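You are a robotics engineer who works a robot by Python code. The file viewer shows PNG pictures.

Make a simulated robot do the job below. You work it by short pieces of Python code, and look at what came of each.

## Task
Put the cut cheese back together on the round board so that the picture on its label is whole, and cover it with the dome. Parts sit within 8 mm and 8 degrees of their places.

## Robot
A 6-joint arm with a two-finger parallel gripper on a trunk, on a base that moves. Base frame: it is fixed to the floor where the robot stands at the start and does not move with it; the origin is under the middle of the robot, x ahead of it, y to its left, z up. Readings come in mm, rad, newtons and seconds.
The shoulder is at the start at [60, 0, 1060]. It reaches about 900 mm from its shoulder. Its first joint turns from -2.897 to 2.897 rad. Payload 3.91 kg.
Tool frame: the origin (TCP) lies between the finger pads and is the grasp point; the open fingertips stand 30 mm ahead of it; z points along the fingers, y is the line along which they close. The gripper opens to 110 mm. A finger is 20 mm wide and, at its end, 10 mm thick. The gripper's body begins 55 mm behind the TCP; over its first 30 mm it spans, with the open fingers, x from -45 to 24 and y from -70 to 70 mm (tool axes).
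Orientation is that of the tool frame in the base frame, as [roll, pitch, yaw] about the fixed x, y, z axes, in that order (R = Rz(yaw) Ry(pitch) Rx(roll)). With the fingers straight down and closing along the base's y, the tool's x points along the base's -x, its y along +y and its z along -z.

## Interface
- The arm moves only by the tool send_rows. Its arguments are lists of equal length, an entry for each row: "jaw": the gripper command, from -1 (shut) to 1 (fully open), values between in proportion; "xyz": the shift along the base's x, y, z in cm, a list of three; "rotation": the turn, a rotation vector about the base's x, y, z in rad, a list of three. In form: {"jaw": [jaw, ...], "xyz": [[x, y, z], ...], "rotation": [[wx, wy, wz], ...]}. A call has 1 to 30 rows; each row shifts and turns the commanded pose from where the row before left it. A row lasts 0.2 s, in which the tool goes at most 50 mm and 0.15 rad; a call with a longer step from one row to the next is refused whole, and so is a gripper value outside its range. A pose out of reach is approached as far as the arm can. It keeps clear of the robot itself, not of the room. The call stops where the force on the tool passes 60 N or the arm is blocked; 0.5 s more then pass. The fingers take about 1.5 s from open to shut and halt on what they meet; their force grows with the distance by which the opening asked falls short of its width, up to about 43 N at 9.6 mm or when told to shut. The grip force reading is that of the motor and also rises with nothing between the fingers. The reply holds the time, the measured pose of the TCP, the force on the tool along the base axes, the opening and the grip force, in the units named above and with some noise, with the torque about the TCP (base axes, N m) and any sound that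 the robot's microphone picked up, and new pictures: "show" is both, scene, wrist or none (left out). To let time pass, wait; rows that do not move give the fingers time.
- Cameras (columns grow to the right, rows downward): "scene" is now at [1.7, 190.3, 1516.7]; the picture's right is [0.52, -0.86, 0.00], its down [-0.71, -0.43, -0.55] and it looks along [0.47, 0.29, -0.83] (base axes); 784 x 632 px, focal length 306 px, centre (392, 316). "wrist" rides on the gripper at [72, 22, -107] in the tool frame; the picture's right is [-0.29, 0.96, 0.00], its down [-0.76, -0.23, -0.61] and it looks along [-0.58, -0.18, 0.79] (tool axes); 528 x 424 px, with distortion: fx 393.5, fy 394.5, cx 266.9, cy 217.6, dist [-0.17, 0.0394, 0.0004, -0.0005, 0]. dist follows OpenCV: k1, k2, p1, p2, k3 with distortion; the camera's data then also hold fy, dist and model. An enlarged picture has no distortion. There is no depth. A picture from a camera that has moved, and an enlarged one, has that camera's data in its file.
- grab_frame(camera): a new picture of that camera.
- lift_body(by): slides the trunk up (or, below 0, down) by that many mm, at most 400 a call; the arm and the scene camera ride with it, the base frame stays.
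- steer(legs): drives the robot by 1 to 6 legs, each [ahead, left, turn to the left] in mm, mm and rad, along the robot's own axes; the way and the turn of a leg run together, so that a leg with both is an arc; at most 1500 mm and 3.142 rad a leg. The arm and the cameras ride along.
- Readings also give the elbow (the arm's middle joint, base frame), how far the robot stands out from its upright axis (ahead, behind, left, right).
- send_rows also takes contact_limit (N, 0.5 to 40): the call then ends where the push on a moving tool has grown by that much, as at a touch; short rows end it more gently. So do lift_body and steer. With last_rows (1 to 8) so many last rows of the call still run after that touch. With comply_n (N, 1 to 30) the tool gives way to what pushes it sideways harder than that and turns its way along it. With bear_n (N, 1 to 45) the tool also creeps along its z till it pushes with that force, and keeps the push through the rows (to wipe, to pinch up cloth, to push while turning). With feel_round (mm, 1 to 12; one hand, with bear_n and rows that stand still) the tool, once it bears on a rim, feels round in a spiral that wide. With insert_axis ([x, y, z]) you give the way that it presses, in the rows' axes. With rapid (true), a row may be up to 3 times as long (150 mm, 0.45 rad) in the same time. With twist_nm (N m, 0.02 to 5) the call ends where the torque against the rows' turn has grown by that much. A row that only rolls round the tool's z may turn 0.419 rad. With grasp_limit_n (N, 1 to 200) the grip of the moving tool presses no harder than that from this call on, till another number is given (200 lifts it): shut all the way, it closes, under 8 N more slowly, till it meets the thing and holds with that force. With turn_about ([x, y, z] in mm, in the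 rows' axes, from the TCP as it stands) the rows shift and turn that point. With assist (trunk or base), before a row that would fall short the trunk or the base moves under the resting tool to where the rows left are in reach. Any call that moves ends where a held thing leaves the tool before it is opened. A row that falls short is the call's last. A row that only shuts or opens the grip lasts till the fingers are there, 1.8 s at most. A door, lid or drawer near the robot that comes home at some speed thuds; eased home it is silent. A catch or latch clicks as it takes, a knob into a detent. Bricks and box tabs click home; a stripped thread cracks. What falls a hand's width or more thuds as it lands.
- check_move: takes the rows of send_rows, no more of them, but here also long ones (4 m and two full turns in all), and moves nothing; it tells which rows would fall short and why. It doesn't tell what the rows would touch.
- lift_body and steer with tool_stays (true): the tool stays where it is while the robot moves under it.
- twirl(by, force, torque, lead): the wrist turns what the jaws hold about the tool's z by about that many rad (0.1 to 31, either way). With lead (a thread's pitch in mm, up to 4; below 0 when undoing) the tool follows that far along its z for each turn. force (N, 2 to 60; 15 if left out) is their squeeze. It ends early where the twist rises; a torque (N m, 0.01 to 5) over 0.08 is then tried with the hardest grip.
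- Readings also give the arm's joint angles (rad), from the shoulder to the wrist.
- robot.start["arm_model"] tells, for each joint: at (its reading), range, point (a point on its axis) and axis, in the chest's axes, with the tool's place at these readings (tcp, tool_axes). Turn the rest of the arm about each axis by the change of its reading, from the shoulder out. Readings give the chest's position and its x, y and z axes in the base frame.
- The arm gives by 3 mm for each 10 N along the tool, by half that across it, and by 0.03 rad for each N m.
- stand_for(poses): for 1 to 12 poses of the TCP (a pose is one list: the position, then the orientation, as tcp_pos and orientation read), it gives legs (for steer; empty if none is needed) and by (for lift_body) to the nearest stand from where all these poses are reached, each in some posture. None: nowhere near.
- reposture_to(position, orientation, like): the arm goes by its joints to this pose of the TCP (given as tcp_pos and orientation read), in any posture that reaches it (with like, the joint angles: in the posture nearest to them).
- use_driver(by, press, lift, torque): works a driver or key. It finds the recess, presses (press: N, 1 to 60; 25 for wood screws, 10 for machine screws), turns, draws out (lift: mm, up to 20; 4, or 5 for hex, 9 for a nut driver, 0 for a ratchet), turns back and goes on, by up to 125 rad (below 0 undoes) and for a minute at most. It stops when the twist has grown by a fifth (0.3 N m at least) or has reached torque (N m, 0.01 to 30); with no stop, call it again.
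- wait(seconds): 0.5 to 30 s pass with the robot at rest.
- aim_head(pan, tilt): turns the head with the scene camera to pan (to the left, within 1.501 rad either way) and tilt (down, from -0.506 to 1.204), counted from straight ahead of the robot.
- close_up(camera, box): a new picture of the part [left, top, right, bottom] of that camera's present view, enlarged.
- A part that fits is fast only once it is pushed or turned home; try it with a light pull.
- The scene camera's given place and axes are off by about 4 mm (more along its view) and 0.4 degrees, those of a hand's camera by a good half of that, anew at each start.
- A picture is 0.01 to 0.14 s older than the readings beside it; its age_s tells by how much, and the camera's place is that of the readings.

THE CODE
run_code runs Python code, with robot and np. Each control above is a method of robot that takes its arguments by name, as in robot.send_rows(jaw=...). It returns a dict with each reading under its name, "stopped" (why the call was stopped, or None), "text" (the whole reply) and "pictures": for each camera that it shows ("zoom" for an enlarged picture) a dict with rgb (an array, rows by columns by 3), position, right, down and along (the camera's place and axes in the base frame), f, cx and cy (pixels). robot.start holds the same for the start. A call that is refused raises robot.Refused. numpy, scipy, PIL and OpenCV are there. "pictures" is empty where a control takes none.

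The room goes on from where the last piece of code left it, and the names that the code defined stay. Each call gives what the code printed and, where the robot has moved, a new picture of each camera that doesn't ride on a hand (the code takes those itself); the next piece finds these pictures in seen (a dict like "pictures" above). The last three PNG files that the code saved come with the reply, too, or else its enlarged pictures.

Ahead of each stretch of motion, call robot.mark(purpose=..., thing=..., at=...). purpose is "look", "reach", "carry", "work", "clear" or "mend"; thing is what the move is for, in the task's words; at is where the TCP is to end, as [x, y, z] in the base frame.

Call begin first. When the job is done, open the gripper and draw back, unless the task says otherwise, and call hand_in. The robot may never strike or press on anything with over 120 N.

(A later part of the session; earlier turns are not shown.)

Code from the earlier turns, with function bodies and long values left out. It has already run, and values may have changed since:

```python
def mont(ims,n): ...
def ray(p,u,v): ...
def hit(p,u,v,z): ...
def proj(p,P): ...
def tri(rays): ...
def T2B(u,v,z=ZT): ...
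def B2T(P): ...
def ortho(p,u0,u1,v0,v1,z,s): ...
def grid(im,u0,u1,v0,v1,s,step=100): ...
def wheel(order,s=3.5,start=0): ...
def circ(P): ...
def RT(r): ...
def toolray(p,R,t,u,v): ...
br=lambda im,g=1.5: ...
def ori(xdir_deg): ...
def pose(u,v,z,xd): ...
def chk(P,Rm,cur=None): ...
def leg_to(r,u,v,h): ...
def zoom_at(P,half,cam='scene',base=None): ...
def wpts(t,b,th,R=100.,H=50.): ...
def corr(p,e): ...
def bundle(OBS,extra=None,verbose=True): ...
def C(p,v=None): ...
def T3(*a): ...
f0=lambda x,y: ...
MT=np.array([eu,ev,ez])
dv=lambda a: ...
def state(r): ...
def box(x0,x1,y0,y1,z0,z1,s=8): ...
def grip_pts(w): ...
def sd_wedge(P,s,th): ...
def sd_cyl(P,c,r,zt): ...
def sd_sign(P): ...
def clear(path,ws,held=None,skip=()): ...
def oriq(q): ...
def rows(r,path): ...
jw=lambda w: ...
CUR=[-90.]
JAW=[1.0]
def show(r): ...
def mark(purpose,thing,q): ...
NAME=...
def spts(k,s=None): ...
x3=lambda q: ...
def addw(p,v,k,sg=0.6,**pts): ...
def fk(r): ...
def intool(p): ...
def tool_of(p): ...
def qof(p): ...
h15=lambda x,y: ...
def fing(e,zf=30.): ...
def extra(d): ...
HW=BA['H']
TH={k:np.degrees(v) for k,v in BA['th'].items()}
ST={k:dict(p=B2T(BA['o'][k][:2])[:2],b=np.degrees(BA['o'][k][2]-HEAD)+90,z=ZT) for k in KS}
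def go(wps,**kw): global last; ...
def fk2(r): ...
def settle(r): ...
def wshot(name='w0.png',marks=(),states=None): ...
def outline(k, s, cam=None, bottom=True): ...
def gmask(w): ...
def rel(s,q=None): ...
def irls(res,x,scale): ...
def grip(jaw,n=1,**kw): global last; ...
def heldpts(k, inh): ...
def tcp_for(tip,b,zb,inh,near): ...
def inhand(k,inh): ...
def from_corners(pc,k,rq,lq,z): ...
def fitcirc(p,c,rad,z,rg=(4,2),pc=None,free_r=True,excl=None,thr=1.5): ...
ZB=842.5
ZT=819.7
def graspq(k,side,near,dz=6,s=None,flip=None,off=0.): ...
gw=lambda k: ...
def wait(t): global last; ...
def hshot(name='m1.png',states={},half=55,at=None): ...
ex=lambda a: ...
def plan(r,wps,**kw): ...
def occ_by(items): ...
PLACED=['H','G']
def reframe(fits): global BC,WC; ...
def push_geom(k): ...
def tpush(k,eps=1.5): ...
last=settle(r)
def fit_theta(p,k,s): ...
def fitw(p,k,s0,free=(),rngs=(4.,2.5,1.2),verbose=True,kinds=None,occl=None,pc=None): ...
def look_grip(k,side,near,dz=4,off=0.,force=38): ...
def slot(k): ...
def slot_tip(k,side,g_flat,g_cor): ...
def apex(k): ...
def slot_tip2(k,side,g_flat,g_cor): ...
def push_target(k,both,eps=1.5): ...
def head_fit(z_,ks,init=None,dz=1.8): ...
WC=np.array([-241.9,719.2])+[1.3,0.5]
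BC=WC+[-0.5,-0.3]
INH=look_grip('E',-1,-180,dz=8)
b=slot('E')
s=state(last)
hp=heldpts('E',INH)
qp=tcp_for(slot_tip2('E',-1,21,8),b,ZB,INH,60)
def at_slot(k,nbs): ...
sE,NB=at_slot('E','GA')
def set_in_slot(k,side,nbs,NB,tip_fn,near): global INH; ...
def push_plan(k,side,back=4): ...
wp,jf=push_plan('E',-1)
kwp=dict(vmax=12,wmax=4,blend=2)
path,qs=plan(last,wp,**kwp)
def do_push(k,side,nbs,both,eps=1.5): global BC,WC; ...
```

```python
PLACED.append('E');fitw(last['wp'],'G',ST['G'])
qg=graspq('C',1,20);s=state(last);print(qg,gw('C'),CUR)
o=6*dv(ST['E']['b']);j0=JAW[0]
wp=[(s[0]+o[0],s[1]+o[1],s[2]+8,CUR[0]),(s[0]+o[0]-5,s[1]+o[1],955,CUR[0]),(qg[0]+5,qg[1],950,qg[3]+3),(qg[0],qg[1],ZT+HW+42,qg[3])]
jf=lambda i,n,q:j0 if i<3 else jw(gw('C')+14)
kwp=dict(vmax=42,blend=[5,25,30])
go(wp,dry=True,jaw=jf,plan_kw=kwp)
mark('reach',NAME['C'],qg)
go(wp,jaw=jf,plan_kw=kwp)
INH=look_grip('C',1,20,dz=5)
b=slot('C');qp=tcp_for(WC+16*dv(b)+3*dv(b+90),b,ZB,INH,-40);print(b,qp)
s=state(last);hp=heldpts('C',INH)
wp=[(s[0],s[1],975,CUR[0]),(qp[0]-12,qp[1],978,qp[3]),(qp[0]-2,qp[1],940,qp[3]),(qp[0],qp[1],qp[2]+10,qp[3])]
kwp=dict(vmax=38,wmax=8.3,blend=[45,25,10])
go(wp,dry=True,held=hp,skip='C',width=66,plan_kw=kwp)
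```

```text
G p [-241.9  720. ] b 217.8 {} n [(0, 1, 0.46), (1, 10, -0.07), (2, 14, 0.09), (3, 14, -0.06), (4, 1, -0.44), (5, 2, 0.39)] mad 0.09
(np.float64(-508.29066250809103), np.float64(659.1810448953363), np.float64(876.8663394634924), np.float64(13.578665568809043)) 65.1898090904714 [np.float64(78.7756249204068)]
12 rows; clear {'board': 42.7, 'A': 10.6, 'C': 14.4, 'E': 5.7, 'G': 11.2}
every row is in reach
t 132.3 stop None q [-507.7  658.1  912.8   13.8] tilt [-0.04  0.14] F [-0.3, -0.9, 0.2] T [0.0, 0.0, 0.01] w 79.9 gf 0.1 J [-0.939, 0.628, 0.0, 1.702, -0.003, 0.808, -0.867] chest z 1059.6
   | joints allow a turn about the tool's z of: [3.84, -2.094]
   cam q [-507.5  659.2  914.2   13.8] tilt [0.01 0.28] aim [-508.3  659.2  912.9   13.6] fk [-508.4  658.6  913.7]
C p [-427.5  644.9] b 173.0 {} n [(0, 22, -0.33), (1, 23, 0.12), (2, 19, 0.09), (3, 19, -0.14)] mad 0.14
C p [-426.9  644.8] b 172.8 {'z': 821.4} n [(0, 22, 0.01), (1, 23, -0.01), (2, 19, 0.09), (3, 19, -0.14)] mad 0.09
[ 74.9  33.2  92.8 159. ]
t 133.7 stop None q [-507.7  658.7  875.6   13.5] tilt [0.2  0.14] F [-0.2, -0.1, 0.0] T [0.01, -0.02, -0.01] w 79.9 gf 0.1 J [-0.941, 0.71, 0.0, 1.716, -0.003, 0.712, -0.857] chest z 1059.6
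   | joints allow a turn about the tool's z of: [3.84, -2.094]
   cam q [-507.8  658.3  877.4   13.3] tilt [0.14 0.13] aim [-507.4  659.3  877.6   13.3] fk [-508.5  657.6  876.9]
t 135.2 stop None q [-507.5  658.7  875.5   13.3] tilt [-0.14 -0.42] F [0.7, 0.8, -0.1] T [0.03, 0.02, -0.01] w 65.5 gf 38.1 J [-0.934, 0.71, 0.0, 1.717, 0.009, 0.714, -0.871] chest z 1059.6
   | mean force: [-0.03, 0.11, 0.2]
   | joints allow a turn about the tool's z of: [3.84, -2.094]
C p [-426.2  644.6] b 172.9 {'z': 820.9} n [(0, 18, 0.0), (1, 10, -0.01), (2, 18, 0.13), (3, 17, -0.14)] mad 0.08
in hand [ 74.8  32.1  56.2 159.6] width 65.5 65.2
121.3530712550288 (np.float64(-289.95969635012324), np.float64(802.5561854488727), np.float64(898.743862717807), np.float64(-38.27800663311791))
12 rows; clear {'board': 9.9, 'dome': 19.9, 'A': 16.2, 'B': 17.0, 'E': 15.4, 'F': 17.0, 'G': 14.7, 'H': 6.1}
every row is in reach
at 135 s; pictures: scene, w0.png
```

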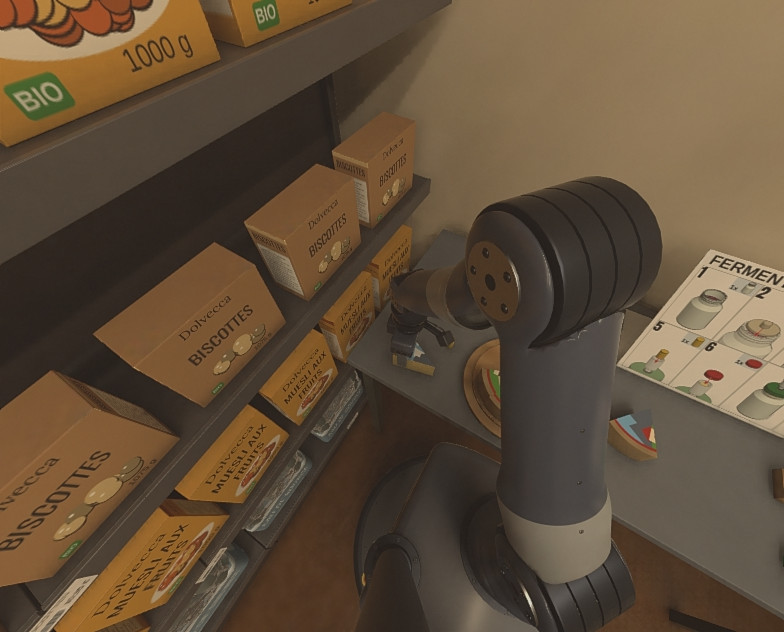

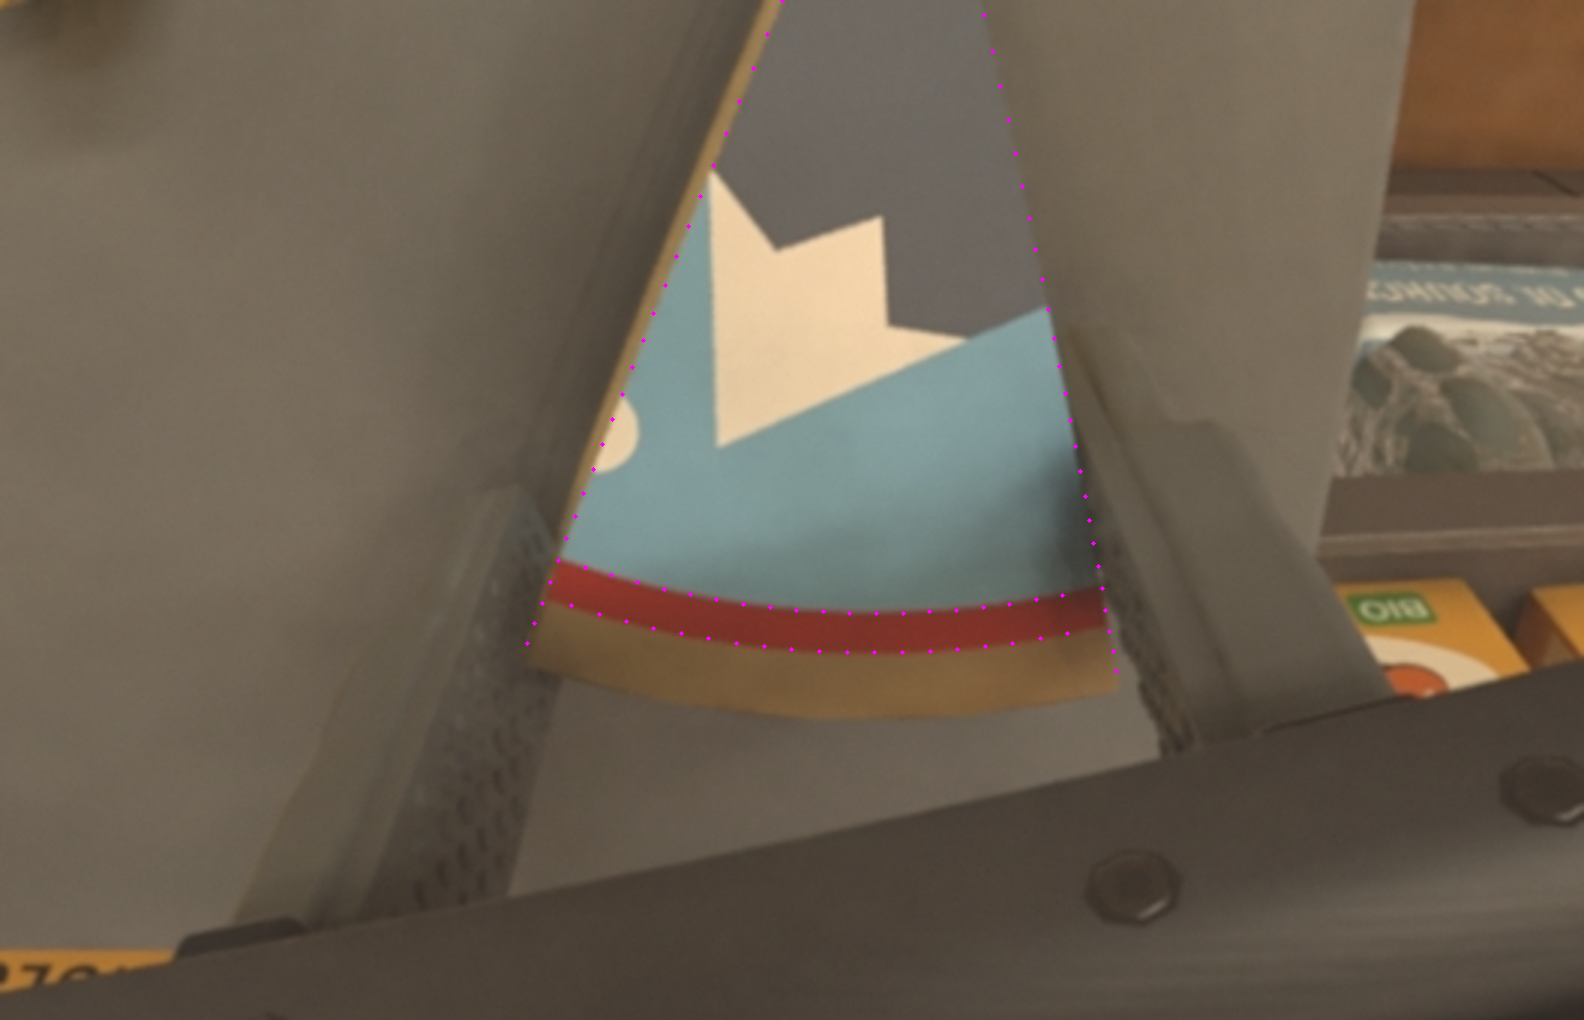

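```python
qp=tcp_for(WC+16*dv(b)+4*dv(b+90),b,ZB,INH,-40)
wp=[(s[0],s[1],980,CUR[0]),(qp[0]-16,qp[1],984,qp[3]),(qp[0]-4,qp[1],940,qp[3]),(qp[0],qp[1],qp[2]+10,qp[3])]
mark('carry',NAME['C'],tcp_for(WC+13*dv(b),b,ZB,INH,-40))
go(wp,plan_kw=kwp)
sC,NB=at_slot('C','H')
```

```text
t 138.2 stop None q [-292.1  804.9  906.6  -38.3] tilt [-0.05 -0.15] F [-0.3, 0.3, -2.6] T [0.04, -0.01, 0.01] w 65.5 gf 37.9 J [-0.291, 0.628, 0.0, 1.731, 0.002, 0.782, -0.606] chest z 1059.8
   | joints allow a turn about the tool's z of: [3.491, -2.269]
   cam q [-291.4  803.8  907.8  -38.4] tilt [ 0.15 -0.08] aim [-290.8  802.   908.7  -38.3] fk [-290.5  803.7  907.6]
C p [-252.6  732.2] b 121.4 {'z': 851.6} n [(0, 18, 0.0), (1, 10, -0.0), (2, 18, 0.14), (3, 17, -0.13)] mad 0.06
[ 74.97  31.93  56.23 159.82] [ 74.83  32.11  56.24 159.63]
H p [-239.4  722.1] b 74.9 {} n [(1, 17, 0.04), (2, 19, 0.03), (3, 18, -0.04)] mad 0.05
{'H': (array([-239.8,  719.9]), np.float64(74.8))}
at 138 s; pictures: scene, w0.png
```

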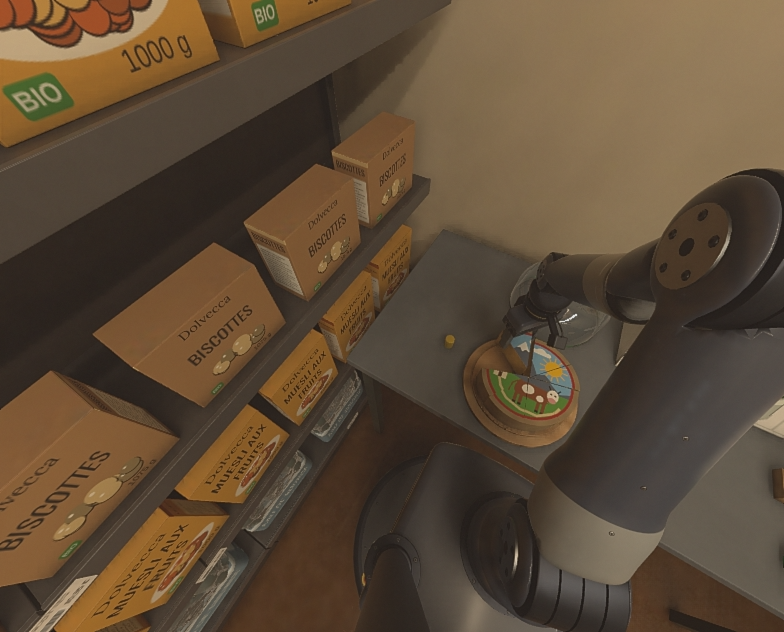

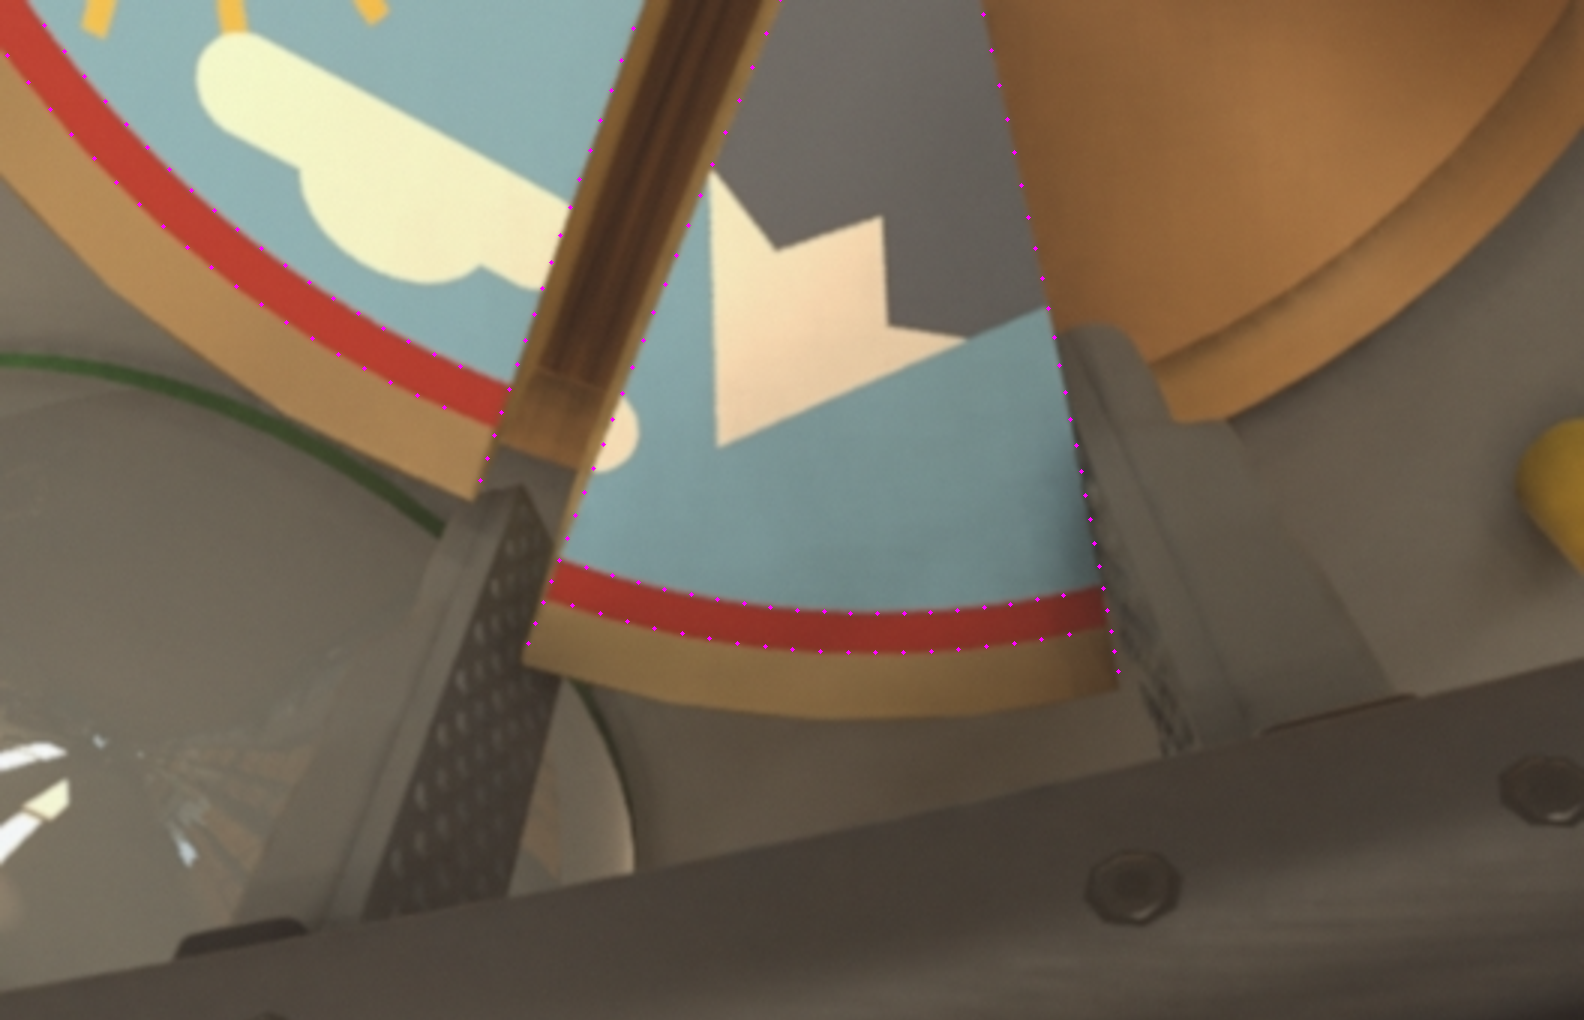

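```python
z_=hshot(half=68)
HF=head_fit(z_,PLACED,init={k:dict(ST[k],p=ST[k]['p']-[1.5,0]) for k in PLACED})
set_in_slot('C',1,'H',NB,lambda:WC+14.5*dv(slot('C')),-40)
wp,jf=push_plan('C',1);print(np.round(wp,1))
go(wp,dry=True,jaw=jf,plan_kw=dict(vmax=12,wmax=4,blend=2))
```

```text
H p [-241.4  720.2] b 74.9 {} n [(0, 31, -0.15), (1, 31, 0.13), (2, 24, -0.07), (3, 24, -0.16)] mad 0.13
G p [-243.4  719.4] b 217.7 {} n [(0, 31, -0.05), (1, 12, 0.06), (2, 17, 0.13), (3, 17, -0.14)] mad 0.14
F p [-239.7  720.4] b 31.5 {} n [(0, 31, -0.24), (1, 31, 0.18), (2, 15, 0.04), (3, 15, -0.22)] mad 0.19
A p [-242.8  718.1] b 303.3 {} n [(0, 31, -0.02), (1, 27, 0.06), (2, 20, 0.08), (3, 20, -0.08)] mad 0.09
B p [-241.7  718.6] b -11.0 {} n [(0, 25, -0.22), (1, 31, 0.14), (2, 23, -0.01), (3, 23, -0.01)] mad 0.09
E p [-244.7  716.9] b -100.4 {} n [(0, 13, -0.03), (1, 31, -0.01), (2, 22, -0.02), (3, 22, -0.02)] mad 0.06
frame shift [0.3 2.3] WC [-239.9  721.2]
4 rows; clear {'board': -0.6, 'dome': 13.9, 'A': 14.7, 'B': 15.2, 'E': 14.3, 'F': 14.6, 'G': 13.9, 'H': 5.7}
every row is in reach
t 139.4 stop None q [-287.9  803.6  899.2  -38.5] tilt [-0.   -0.19] F [1.2, 1.0, -2.2] T [0.04, -0.01, 0.02] w 65.5 gf 37.5 J [-0.279, 0.644, 0.0, 1.74, 0.002, 0.759, -0.618] chest z 1059.8
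   | joints allow a turn about the tool's z of: [3.491, -2.269]
   cam q [-286.2  803.3  899.4  -38.3] tilt [ 0.03 -0.16] aim [-286.4  805.1  898.2  -38.4] fk [-285.2  803.1  899.2]
t 140.1 stop None q [-288.1  803.3  899.2  -38.3] tilt [-0.01 -0.11] F [0.0, -0.3, 0.9] T [0.01, 0.0, -0.02] w 72.3 gf 0.1 J [-0.281, 0.644, 0.0, 1.74, 0.0, 0.759, -0.616] chest z 1059.8
   | mean force: [0.11, 0.1, -0.47]
   | joints allow a turn about the tool's z of: [3.491, -2.269]
C p [-246.8  732.4] b 121.8 {'z': 842.5} n [(0, 19, -0.0), (1, 25, 0.0), (2, 19, 0.13), (3, 18, -0.13)] mad 0.07
H p [-239.3  721.5] b 75.1 {} n [(1, 16, 0.02), (2, 20, 0.02), (3, 18, -0.03)] mad 0.03
frame shift [ 0.1 -0.6] WC [-239.8  720.5]
[ 75.1  30.8  56.9 160. ]
[[-301.8  814.9  899.4  -38.5]
 [-310.1  823.   899.4  -52.4]
 [-304.8  826.1  899.4  -58.2]]
9 rows; clear {'board': 26.8, 'dome': 7.4, 'C': 3.6, 'H': 9.4}
every row is in reach
at 140 s; pictures: scene, m1.png
```

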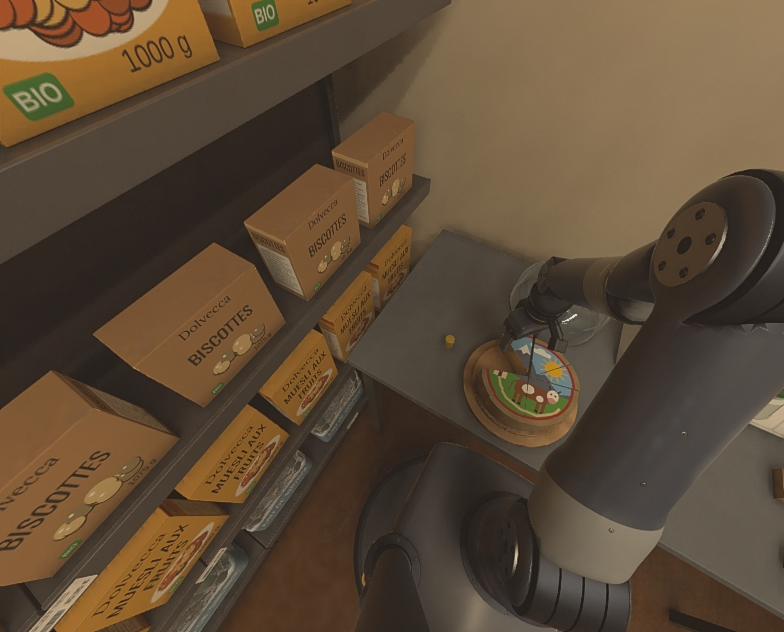

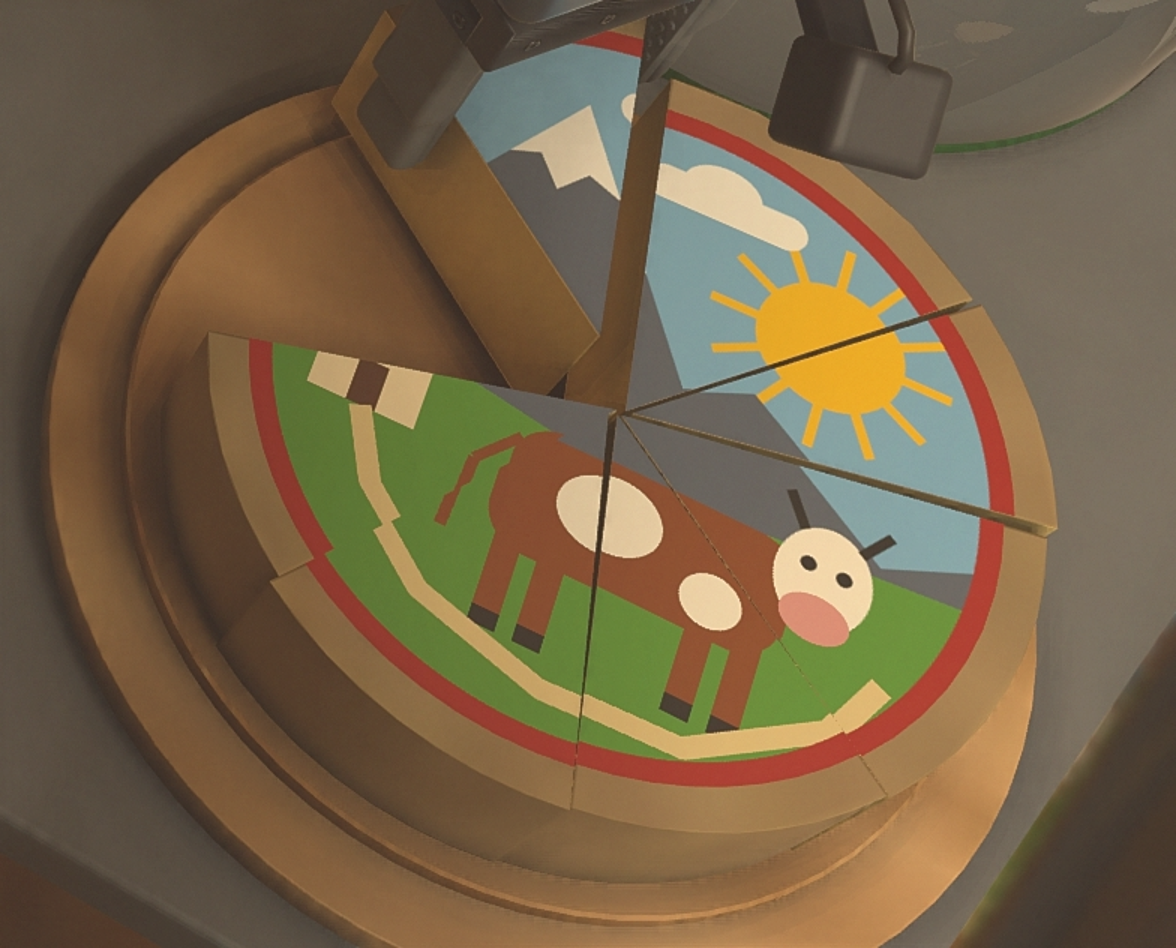

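```python
dd=ST['H']['p']-HF['H']['p']
for k in PLACED:
    if k!='H': ST[k]=dict(HF[k],p=HF[k]['p']+dd)
WC=np.array([-242.1,719.2])+dd
do_push('C',1,'H',False,eps=1.6)
PLACED.append('C')
for side,near in ((1,-76),(-1,47)):
    print(side,graspq('D',side,near))
```

```text
t 142.2 stop None q [-305.   826.6  900.3  -58.2] tilt [ 0.28 -0.17] F [-1.0, 0.1, -0.4] T [0.02, 0.01, 0.0] w 48.8 gf 0.0 J [-0.307, 0.693, 0.0, 1.641, -0.003, 0.81, -0.239] chest z 1059.8
   | joints allow a turn about the tool's z of: [3.142, -2.618]
   cam q [-304.7  826.5  900.3  -58.4] tilt [ 0.25 -0.14] aim [-304.8  826.1  899.4  -58.2] fk [-303.8  826.3  900.1]
C p [-246.7  732.7] b 121.7 {} n [(0, 17, -0.06), (1, 11, 0.12), (2, 19, 0.09), (3, 18, -0.19)] mad 0.11
H p [-239.4  721.7] b 74.9 {} n [(1, 13, 0.0), (2, 10, 0.04), (3, 10, -0.04), (5, 1, -0.37)] mad 0.04
[110.3  -0.2  57.8 180.1]
frame shift [-0.1  0.2] WC [-240.1  720.7]
push [  5.7 -10.7]
t 143.8 stop None q [-296.3  812.9  898.   -58.4] tilt [-0.    0.07] F [1.2, 0.8, 0.6] T [0.04, -0.01, -0.03] w 46.9 gf 0.0 J [-0.298, 0.663, 0.0, 1.702, -0.002, 0.775, -0.25] chest z 1059.8
   | joints allow a turn about the tool's z of: [3.142, -2.618]
   cam q [-296.3  812.1  899.7  -58.3] tilt [0.12 0.01] aim [-296.9  812.4  900.3  -58.2] fk [-295.5  812.   899.5]
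C p [-240.1  721.9] b 122.1 {} n [(0, 18, -0.06), (1, 11, 0.11), (2, 19, 0.05), (3, 13, -0.21)] mad 0.09
[106.3  -0.5  57.2 180.4] target [-241.   722.1]
1 (np.float64(-26.97182728524188), np.float64(735.513599608379), np.float64(876.8663394634924), np.float64(-76.19945738141155))
-1 (np.float64(-6.125643968548644), np.float64(730.0539406596158), np.float64(876.8663394634924), np.float64(46.84695778697434))
at 144 s; pictures: scene, w0.png
```

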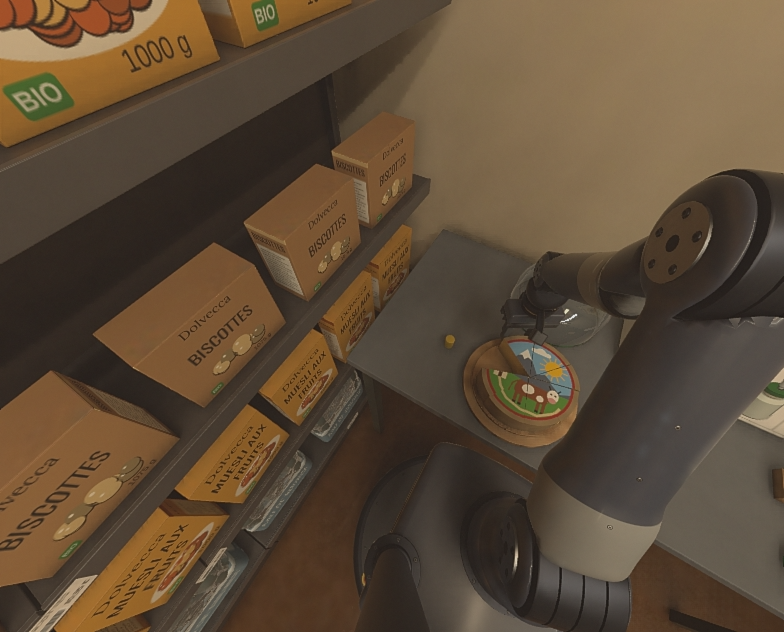

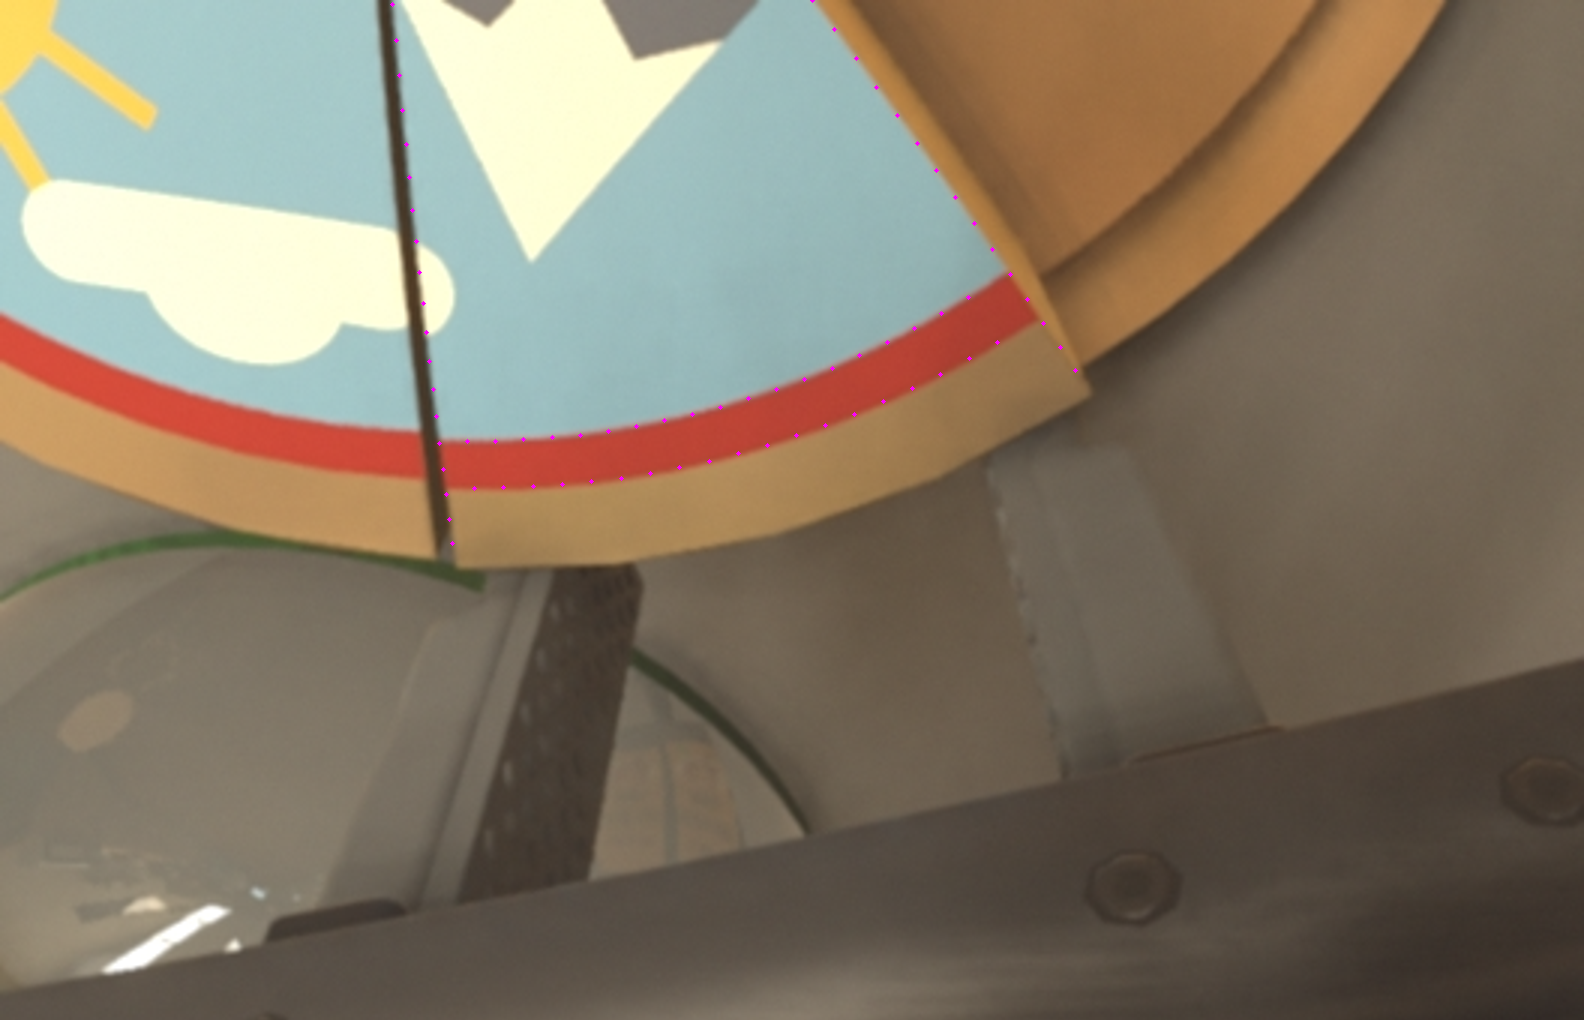

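```python
qg=graspq('D',1,-76);s=state(last);print(qg,gw('D'),CUR)
o=5*dv(ST['C']['b']);j0=JAW[0]
wp=[(s[0]+o[0],s[1]+o[1],s[2]+8,CUR[0]),(s[0]+o[0],s[1]+o[1]-3,965,CUR[0]),(qg[0]-5,qg[1],955,qg[3]),(qg[0],qg[1],ZT+HW+42,qg[3])]
jf=lambda i,n,q:j0 if i<4 else jw(gw('D')+14)
kwp=dict(vmax=42,blend=[5,25,30])
go(wp,dry=True,jaw=jf,plan_kw=kwp)
mark('reach',NAME['D'],qg)
go(wp,jaw=jf,plan_kw=kwp)
z_=hshot(half=68)
HF=head_fit(z_,PLACED,init={k:dict(ST[k],p=ST[k]['p']-[1.8,1.2]) for k in PLACED})
INH=look_grip('D',1,-76,dz=8)
for k in PLACED: ST[k]=dict(HF[k],p=HF[k]['p']+[1.8,1.0])
WC=np.array([-242.1,719.2])+[1.8,1.0]
b=slot('D');qp=tcp_for(slot_tip2('D',1,21,8),b,ZB,INH,-160);print(b,qp,apex('D'))
s=state(last);hp=heldpts('D',INH)
wp=[(s[0],s[1],982,CUR[0]),(qp[0]-6,qp[1]+2,984,qp[3]),(qp[0]-2,qp[1],945,qp[3]),(qp[0],qp[1],qp[2]+10,qp[3])]
kwp=dict(vmax=38,wmax=8.3,blend=[40,22,10])
go(wp,dry=True,held=hp,skip='D',width=84,plan_kw=kwp)
```

```text
(np.float64(-26.97182728524188), np.float64(735.513599608379), np.float64(876.8663394634924), np.float64(-76.19945738141155)) 83.31997075823543 [np.float64(-58.44776701342538)]
11 rows; clear {'board': 41.7, 'dome': 23.5, 'B': 33.1, 'C': 4.3, 'D': 14.3, 'F': 33.4, 'H': 8.6}
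every row is in reach
t 147.1 stop None q [-29.5 735.9 911.9 -76. ] tilt [-0.24  0.12] F [0.2, -0.4, 0.3] T [0.01, -0.05, 0.02] w 97.6 gf 0.0 J [0.428, 0.517, 0.0, 1.915, 0.005, 0.712, -0.672] chest z 1059.7
   | joints allow a turn about the tool's z of: [3.665, -2.269]
   cam q [-29.9 734.9 911.9 -76. ] tilt [-0.2  -0.06] aim [-27.  735.5 912.9 -76.2] fk [-28.9 734.7 911.6]
H p [-241.5  720.2] b 74.9 {} n [(0, 31, -0.16), (1, 31, 0.14), (2, 24, -0.06), (3, 24, -0.16)] mad 0.14
G p [-243.5  719.4] b 217.8 {} n [(0, 30, -0.04), (1, 11, 0.07), (2, 17, 0.12), (3, 17, -0.14)] mad 0.12
F p [-239.8  720.4] b 31.4 {} n [(0, 31, -0.19), (1, 31, 0.25), (2, 15, 0.03), (3, 15, -0.23)] mad 0.19
A p [-242.9  718.1] b 303.4 {} n [(0, 31, -0.04), (1, 23, 0.04), (2, 20, 0.07), (3, 20, -0.09)] mad 0.08
B p [-241.7  718.6] b -11.0 {} n [(0, 26, -0.19), (1, 31, 0.05), (2, 23, -0.01), (3, 23, -0.01)] mad 0.09
E p [-244.7  716.9] b -100.5 {} n [(0, 13, -0.03), (1, 31, 0.01), (2, 22, -0.01), (3, 22, -0.01)] mad 0.05
C p [-242.5  721. ] b 122.1 {} n [(0, 31, -0.05), (1, 31, 0.12), (2, 19, 0.1), (3, 19, -0.3)] mad 0.10
D p [  0.8 796.4] b 255.3 {} n [(0, 31, 0.04), (1, 31, -0.05), (2, 27, 0.03), (3, 27, 0.03)] mad 0.06
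D p [  0.8 796.5] b 255.3 {'z': 820.0} n [(0, 31, 0.0), (1, 31, 0.0), (2, 27, 0.01), (3, 27, -0.0)] mad 0.05
[-52.2 -44.8  91.8 331.3]
t 148.4 stop None q [-24.8 735.5 879.1 -76. ] tilt [-0.21  0.01] F [-0.2, 0.0, 0.0] T [0.06, -0.01, 0.0] w 97.6 gf 0.2 J [0.44, 0.606, 0.0, 1.923, 0.005, 0.614, -0.684] chest z 1059.7
   | joints allow a turn about the tool's z of: [3.665, -2.269]
   cam q [-25.4 734.6 879.2 -76. ] tilt [-0.11 -0.05] aim [-26.7 733.9 879.2 -76.2] fk [-24.3 734.4 878.9]
t 149.3 stop None q [-24.7 735.2 878.8 -76. ] tilt [-0.21  0.01] F [0.3, 0.5, 0.9] T [-0.03, -0.04, 0.0] w 83.2 gf 37.1 J [0.44, 0.606, 0.0, 1.922, 0.005, 0.618, -0.684] chest z 1059.7
   | mean force: [0.02, 0.8, 0.4]
   | joints allow a turn about the tool's z of: [3.665, -2.269]
D p [  2.5 796.1] b 255.1 {'z': 819.7} n [(0, 19, -0.02), (1, 14, -0.01), (2, 27, 0.04), (3, 27, -0.03)] mad 0.04
in hand [-53.4 -42.   59.6 331.2] width 83.2 83.3
170.9540191173709 (np.float64(-332.89003365315324), np.float64(754.7335413009249), np.float64(902.1241303256216), np.float64(-160.2918532213624)) [-239.64091054  721.13447625]
16 rows; clear {'board': 9.9, 'A': 29.8, 'B': 29.4, 'C': 7.9, 'E': 29.9, 'F': 29.4, 'G': 7.5, 'H': 26.1}
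every row is in reach
at 149 s; pictures: scene, m1.png, w0.png
```

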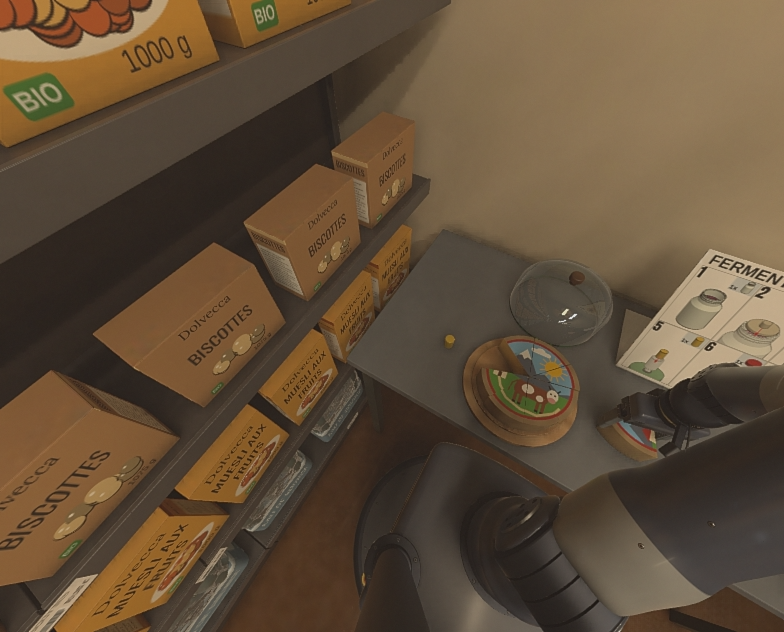

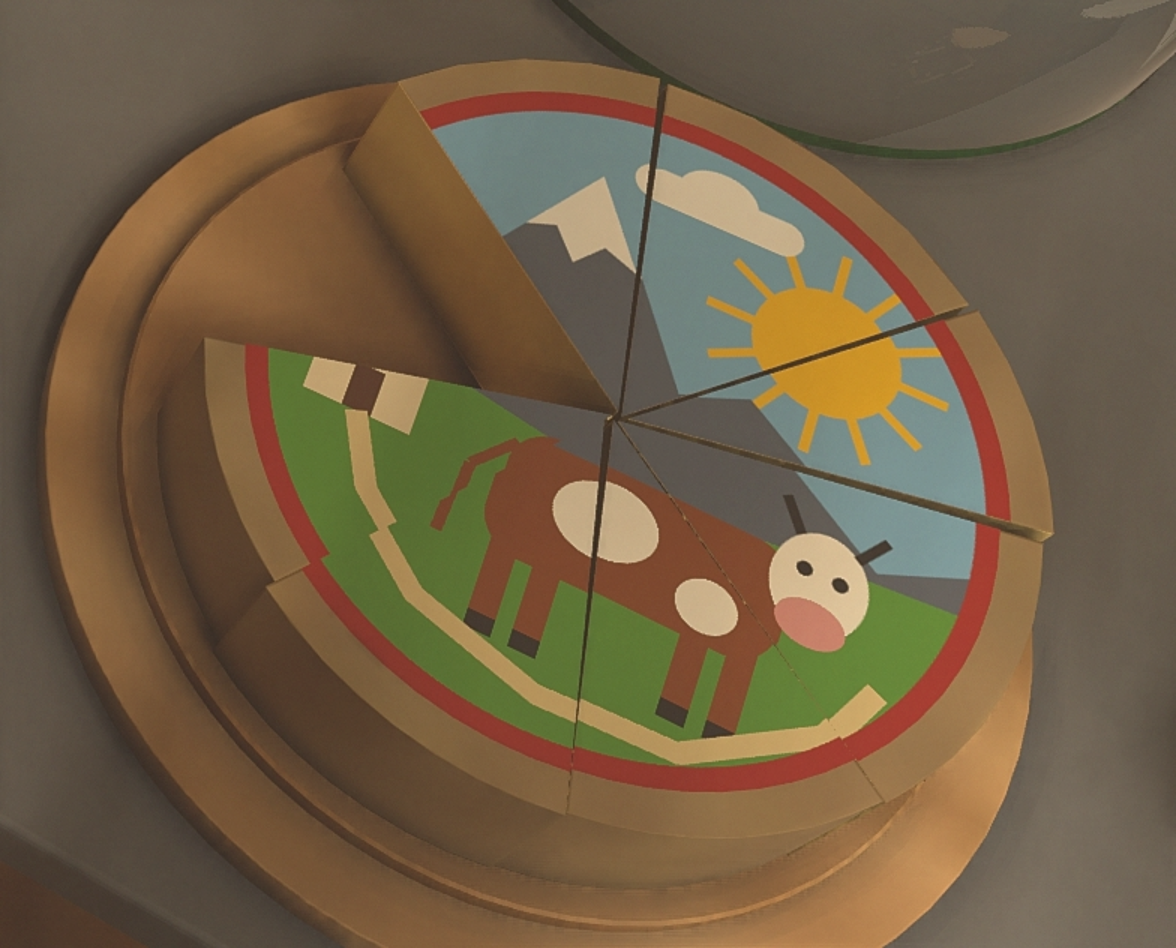

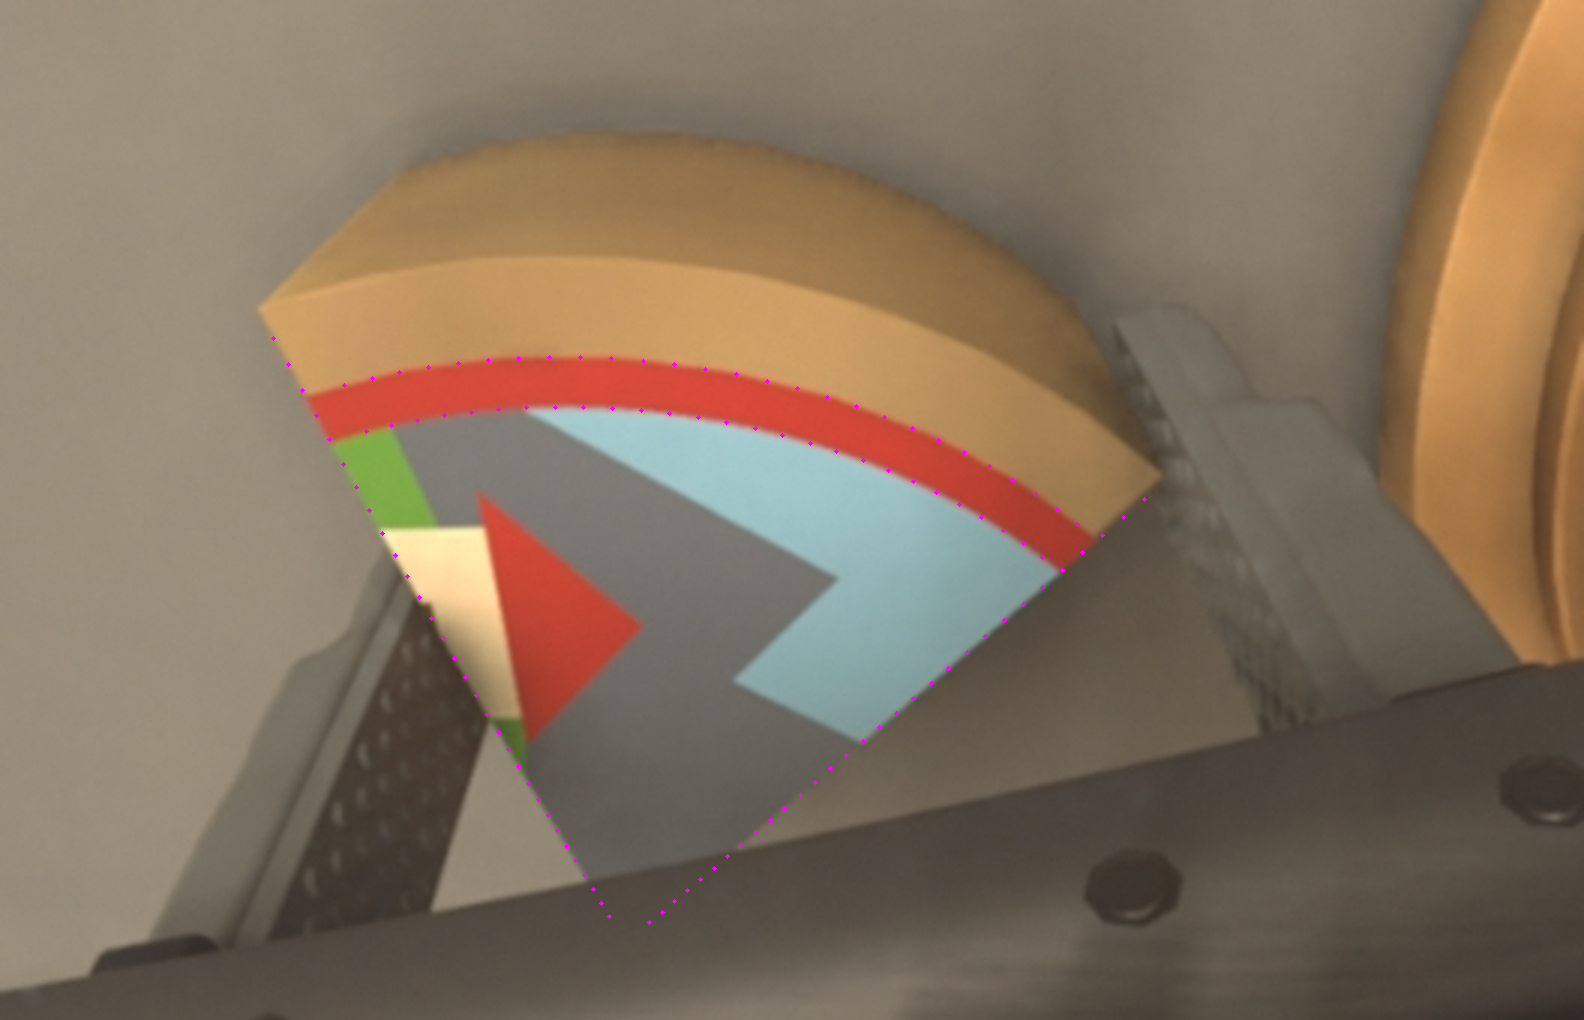

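```python
mark('carry',NAME['D'],tcp_for(slot_tip2('D',1,18,4),b,ZB,INH,-160))
go(wp,plan_kw=kwp)
sD,NB=at_slot('D','CG')
```

```text
t 153.5 stop None q [-331.3  754.   911.4 -160.4] tilt [-0.06 -0.18] F [0.3, -0.2, -2.3] T [0.07, -0.01, -0.03] w 83.1 gf 36.8 J [-0.433, 0.559, 0.0, 1.836, 0.003, 0.749, 1.663] chest z 1059.2
   | joints allow a turn about the tool's z of: [1.222, -4.538]
   cam q [-331.5  754.1  912.5 -160.4] tilt [-0.11 -0.13] aim [-332.9  754.7  912.1 -160.3] fk [-331.5  753.5  911.8]
D p [-267.1  732.5] b 171.1 {'z': 853.0} n [(0, 20, 0.01), (1, 14, 0.02), (2, 27, 0.06), (3, 27, -0.05)] mad 0.07
[-53.48 -41.92  59.5  331.49] [-53.35 -41.97  59.62 331.25]
C p [-240.5  721.9] b 122.1 {} n [(2, 5, 0.13), (3, 6, -0.11)] mad 0.13
G p [-241.7  720.2] b 217.7 {} n [(0, 7, 0.03), (1, 5, -0.04), (2, 17, 0.1), (3, 17, -0.09), (5, 3, -0.02)] mad 0.08
{'C': (array([-240.7,  722. ]), np.float64(122.1)), 'G': (array([-241.7,  720.4]), np.float64(217.8))}
at 154 s; pictures: scene, w0.png
```

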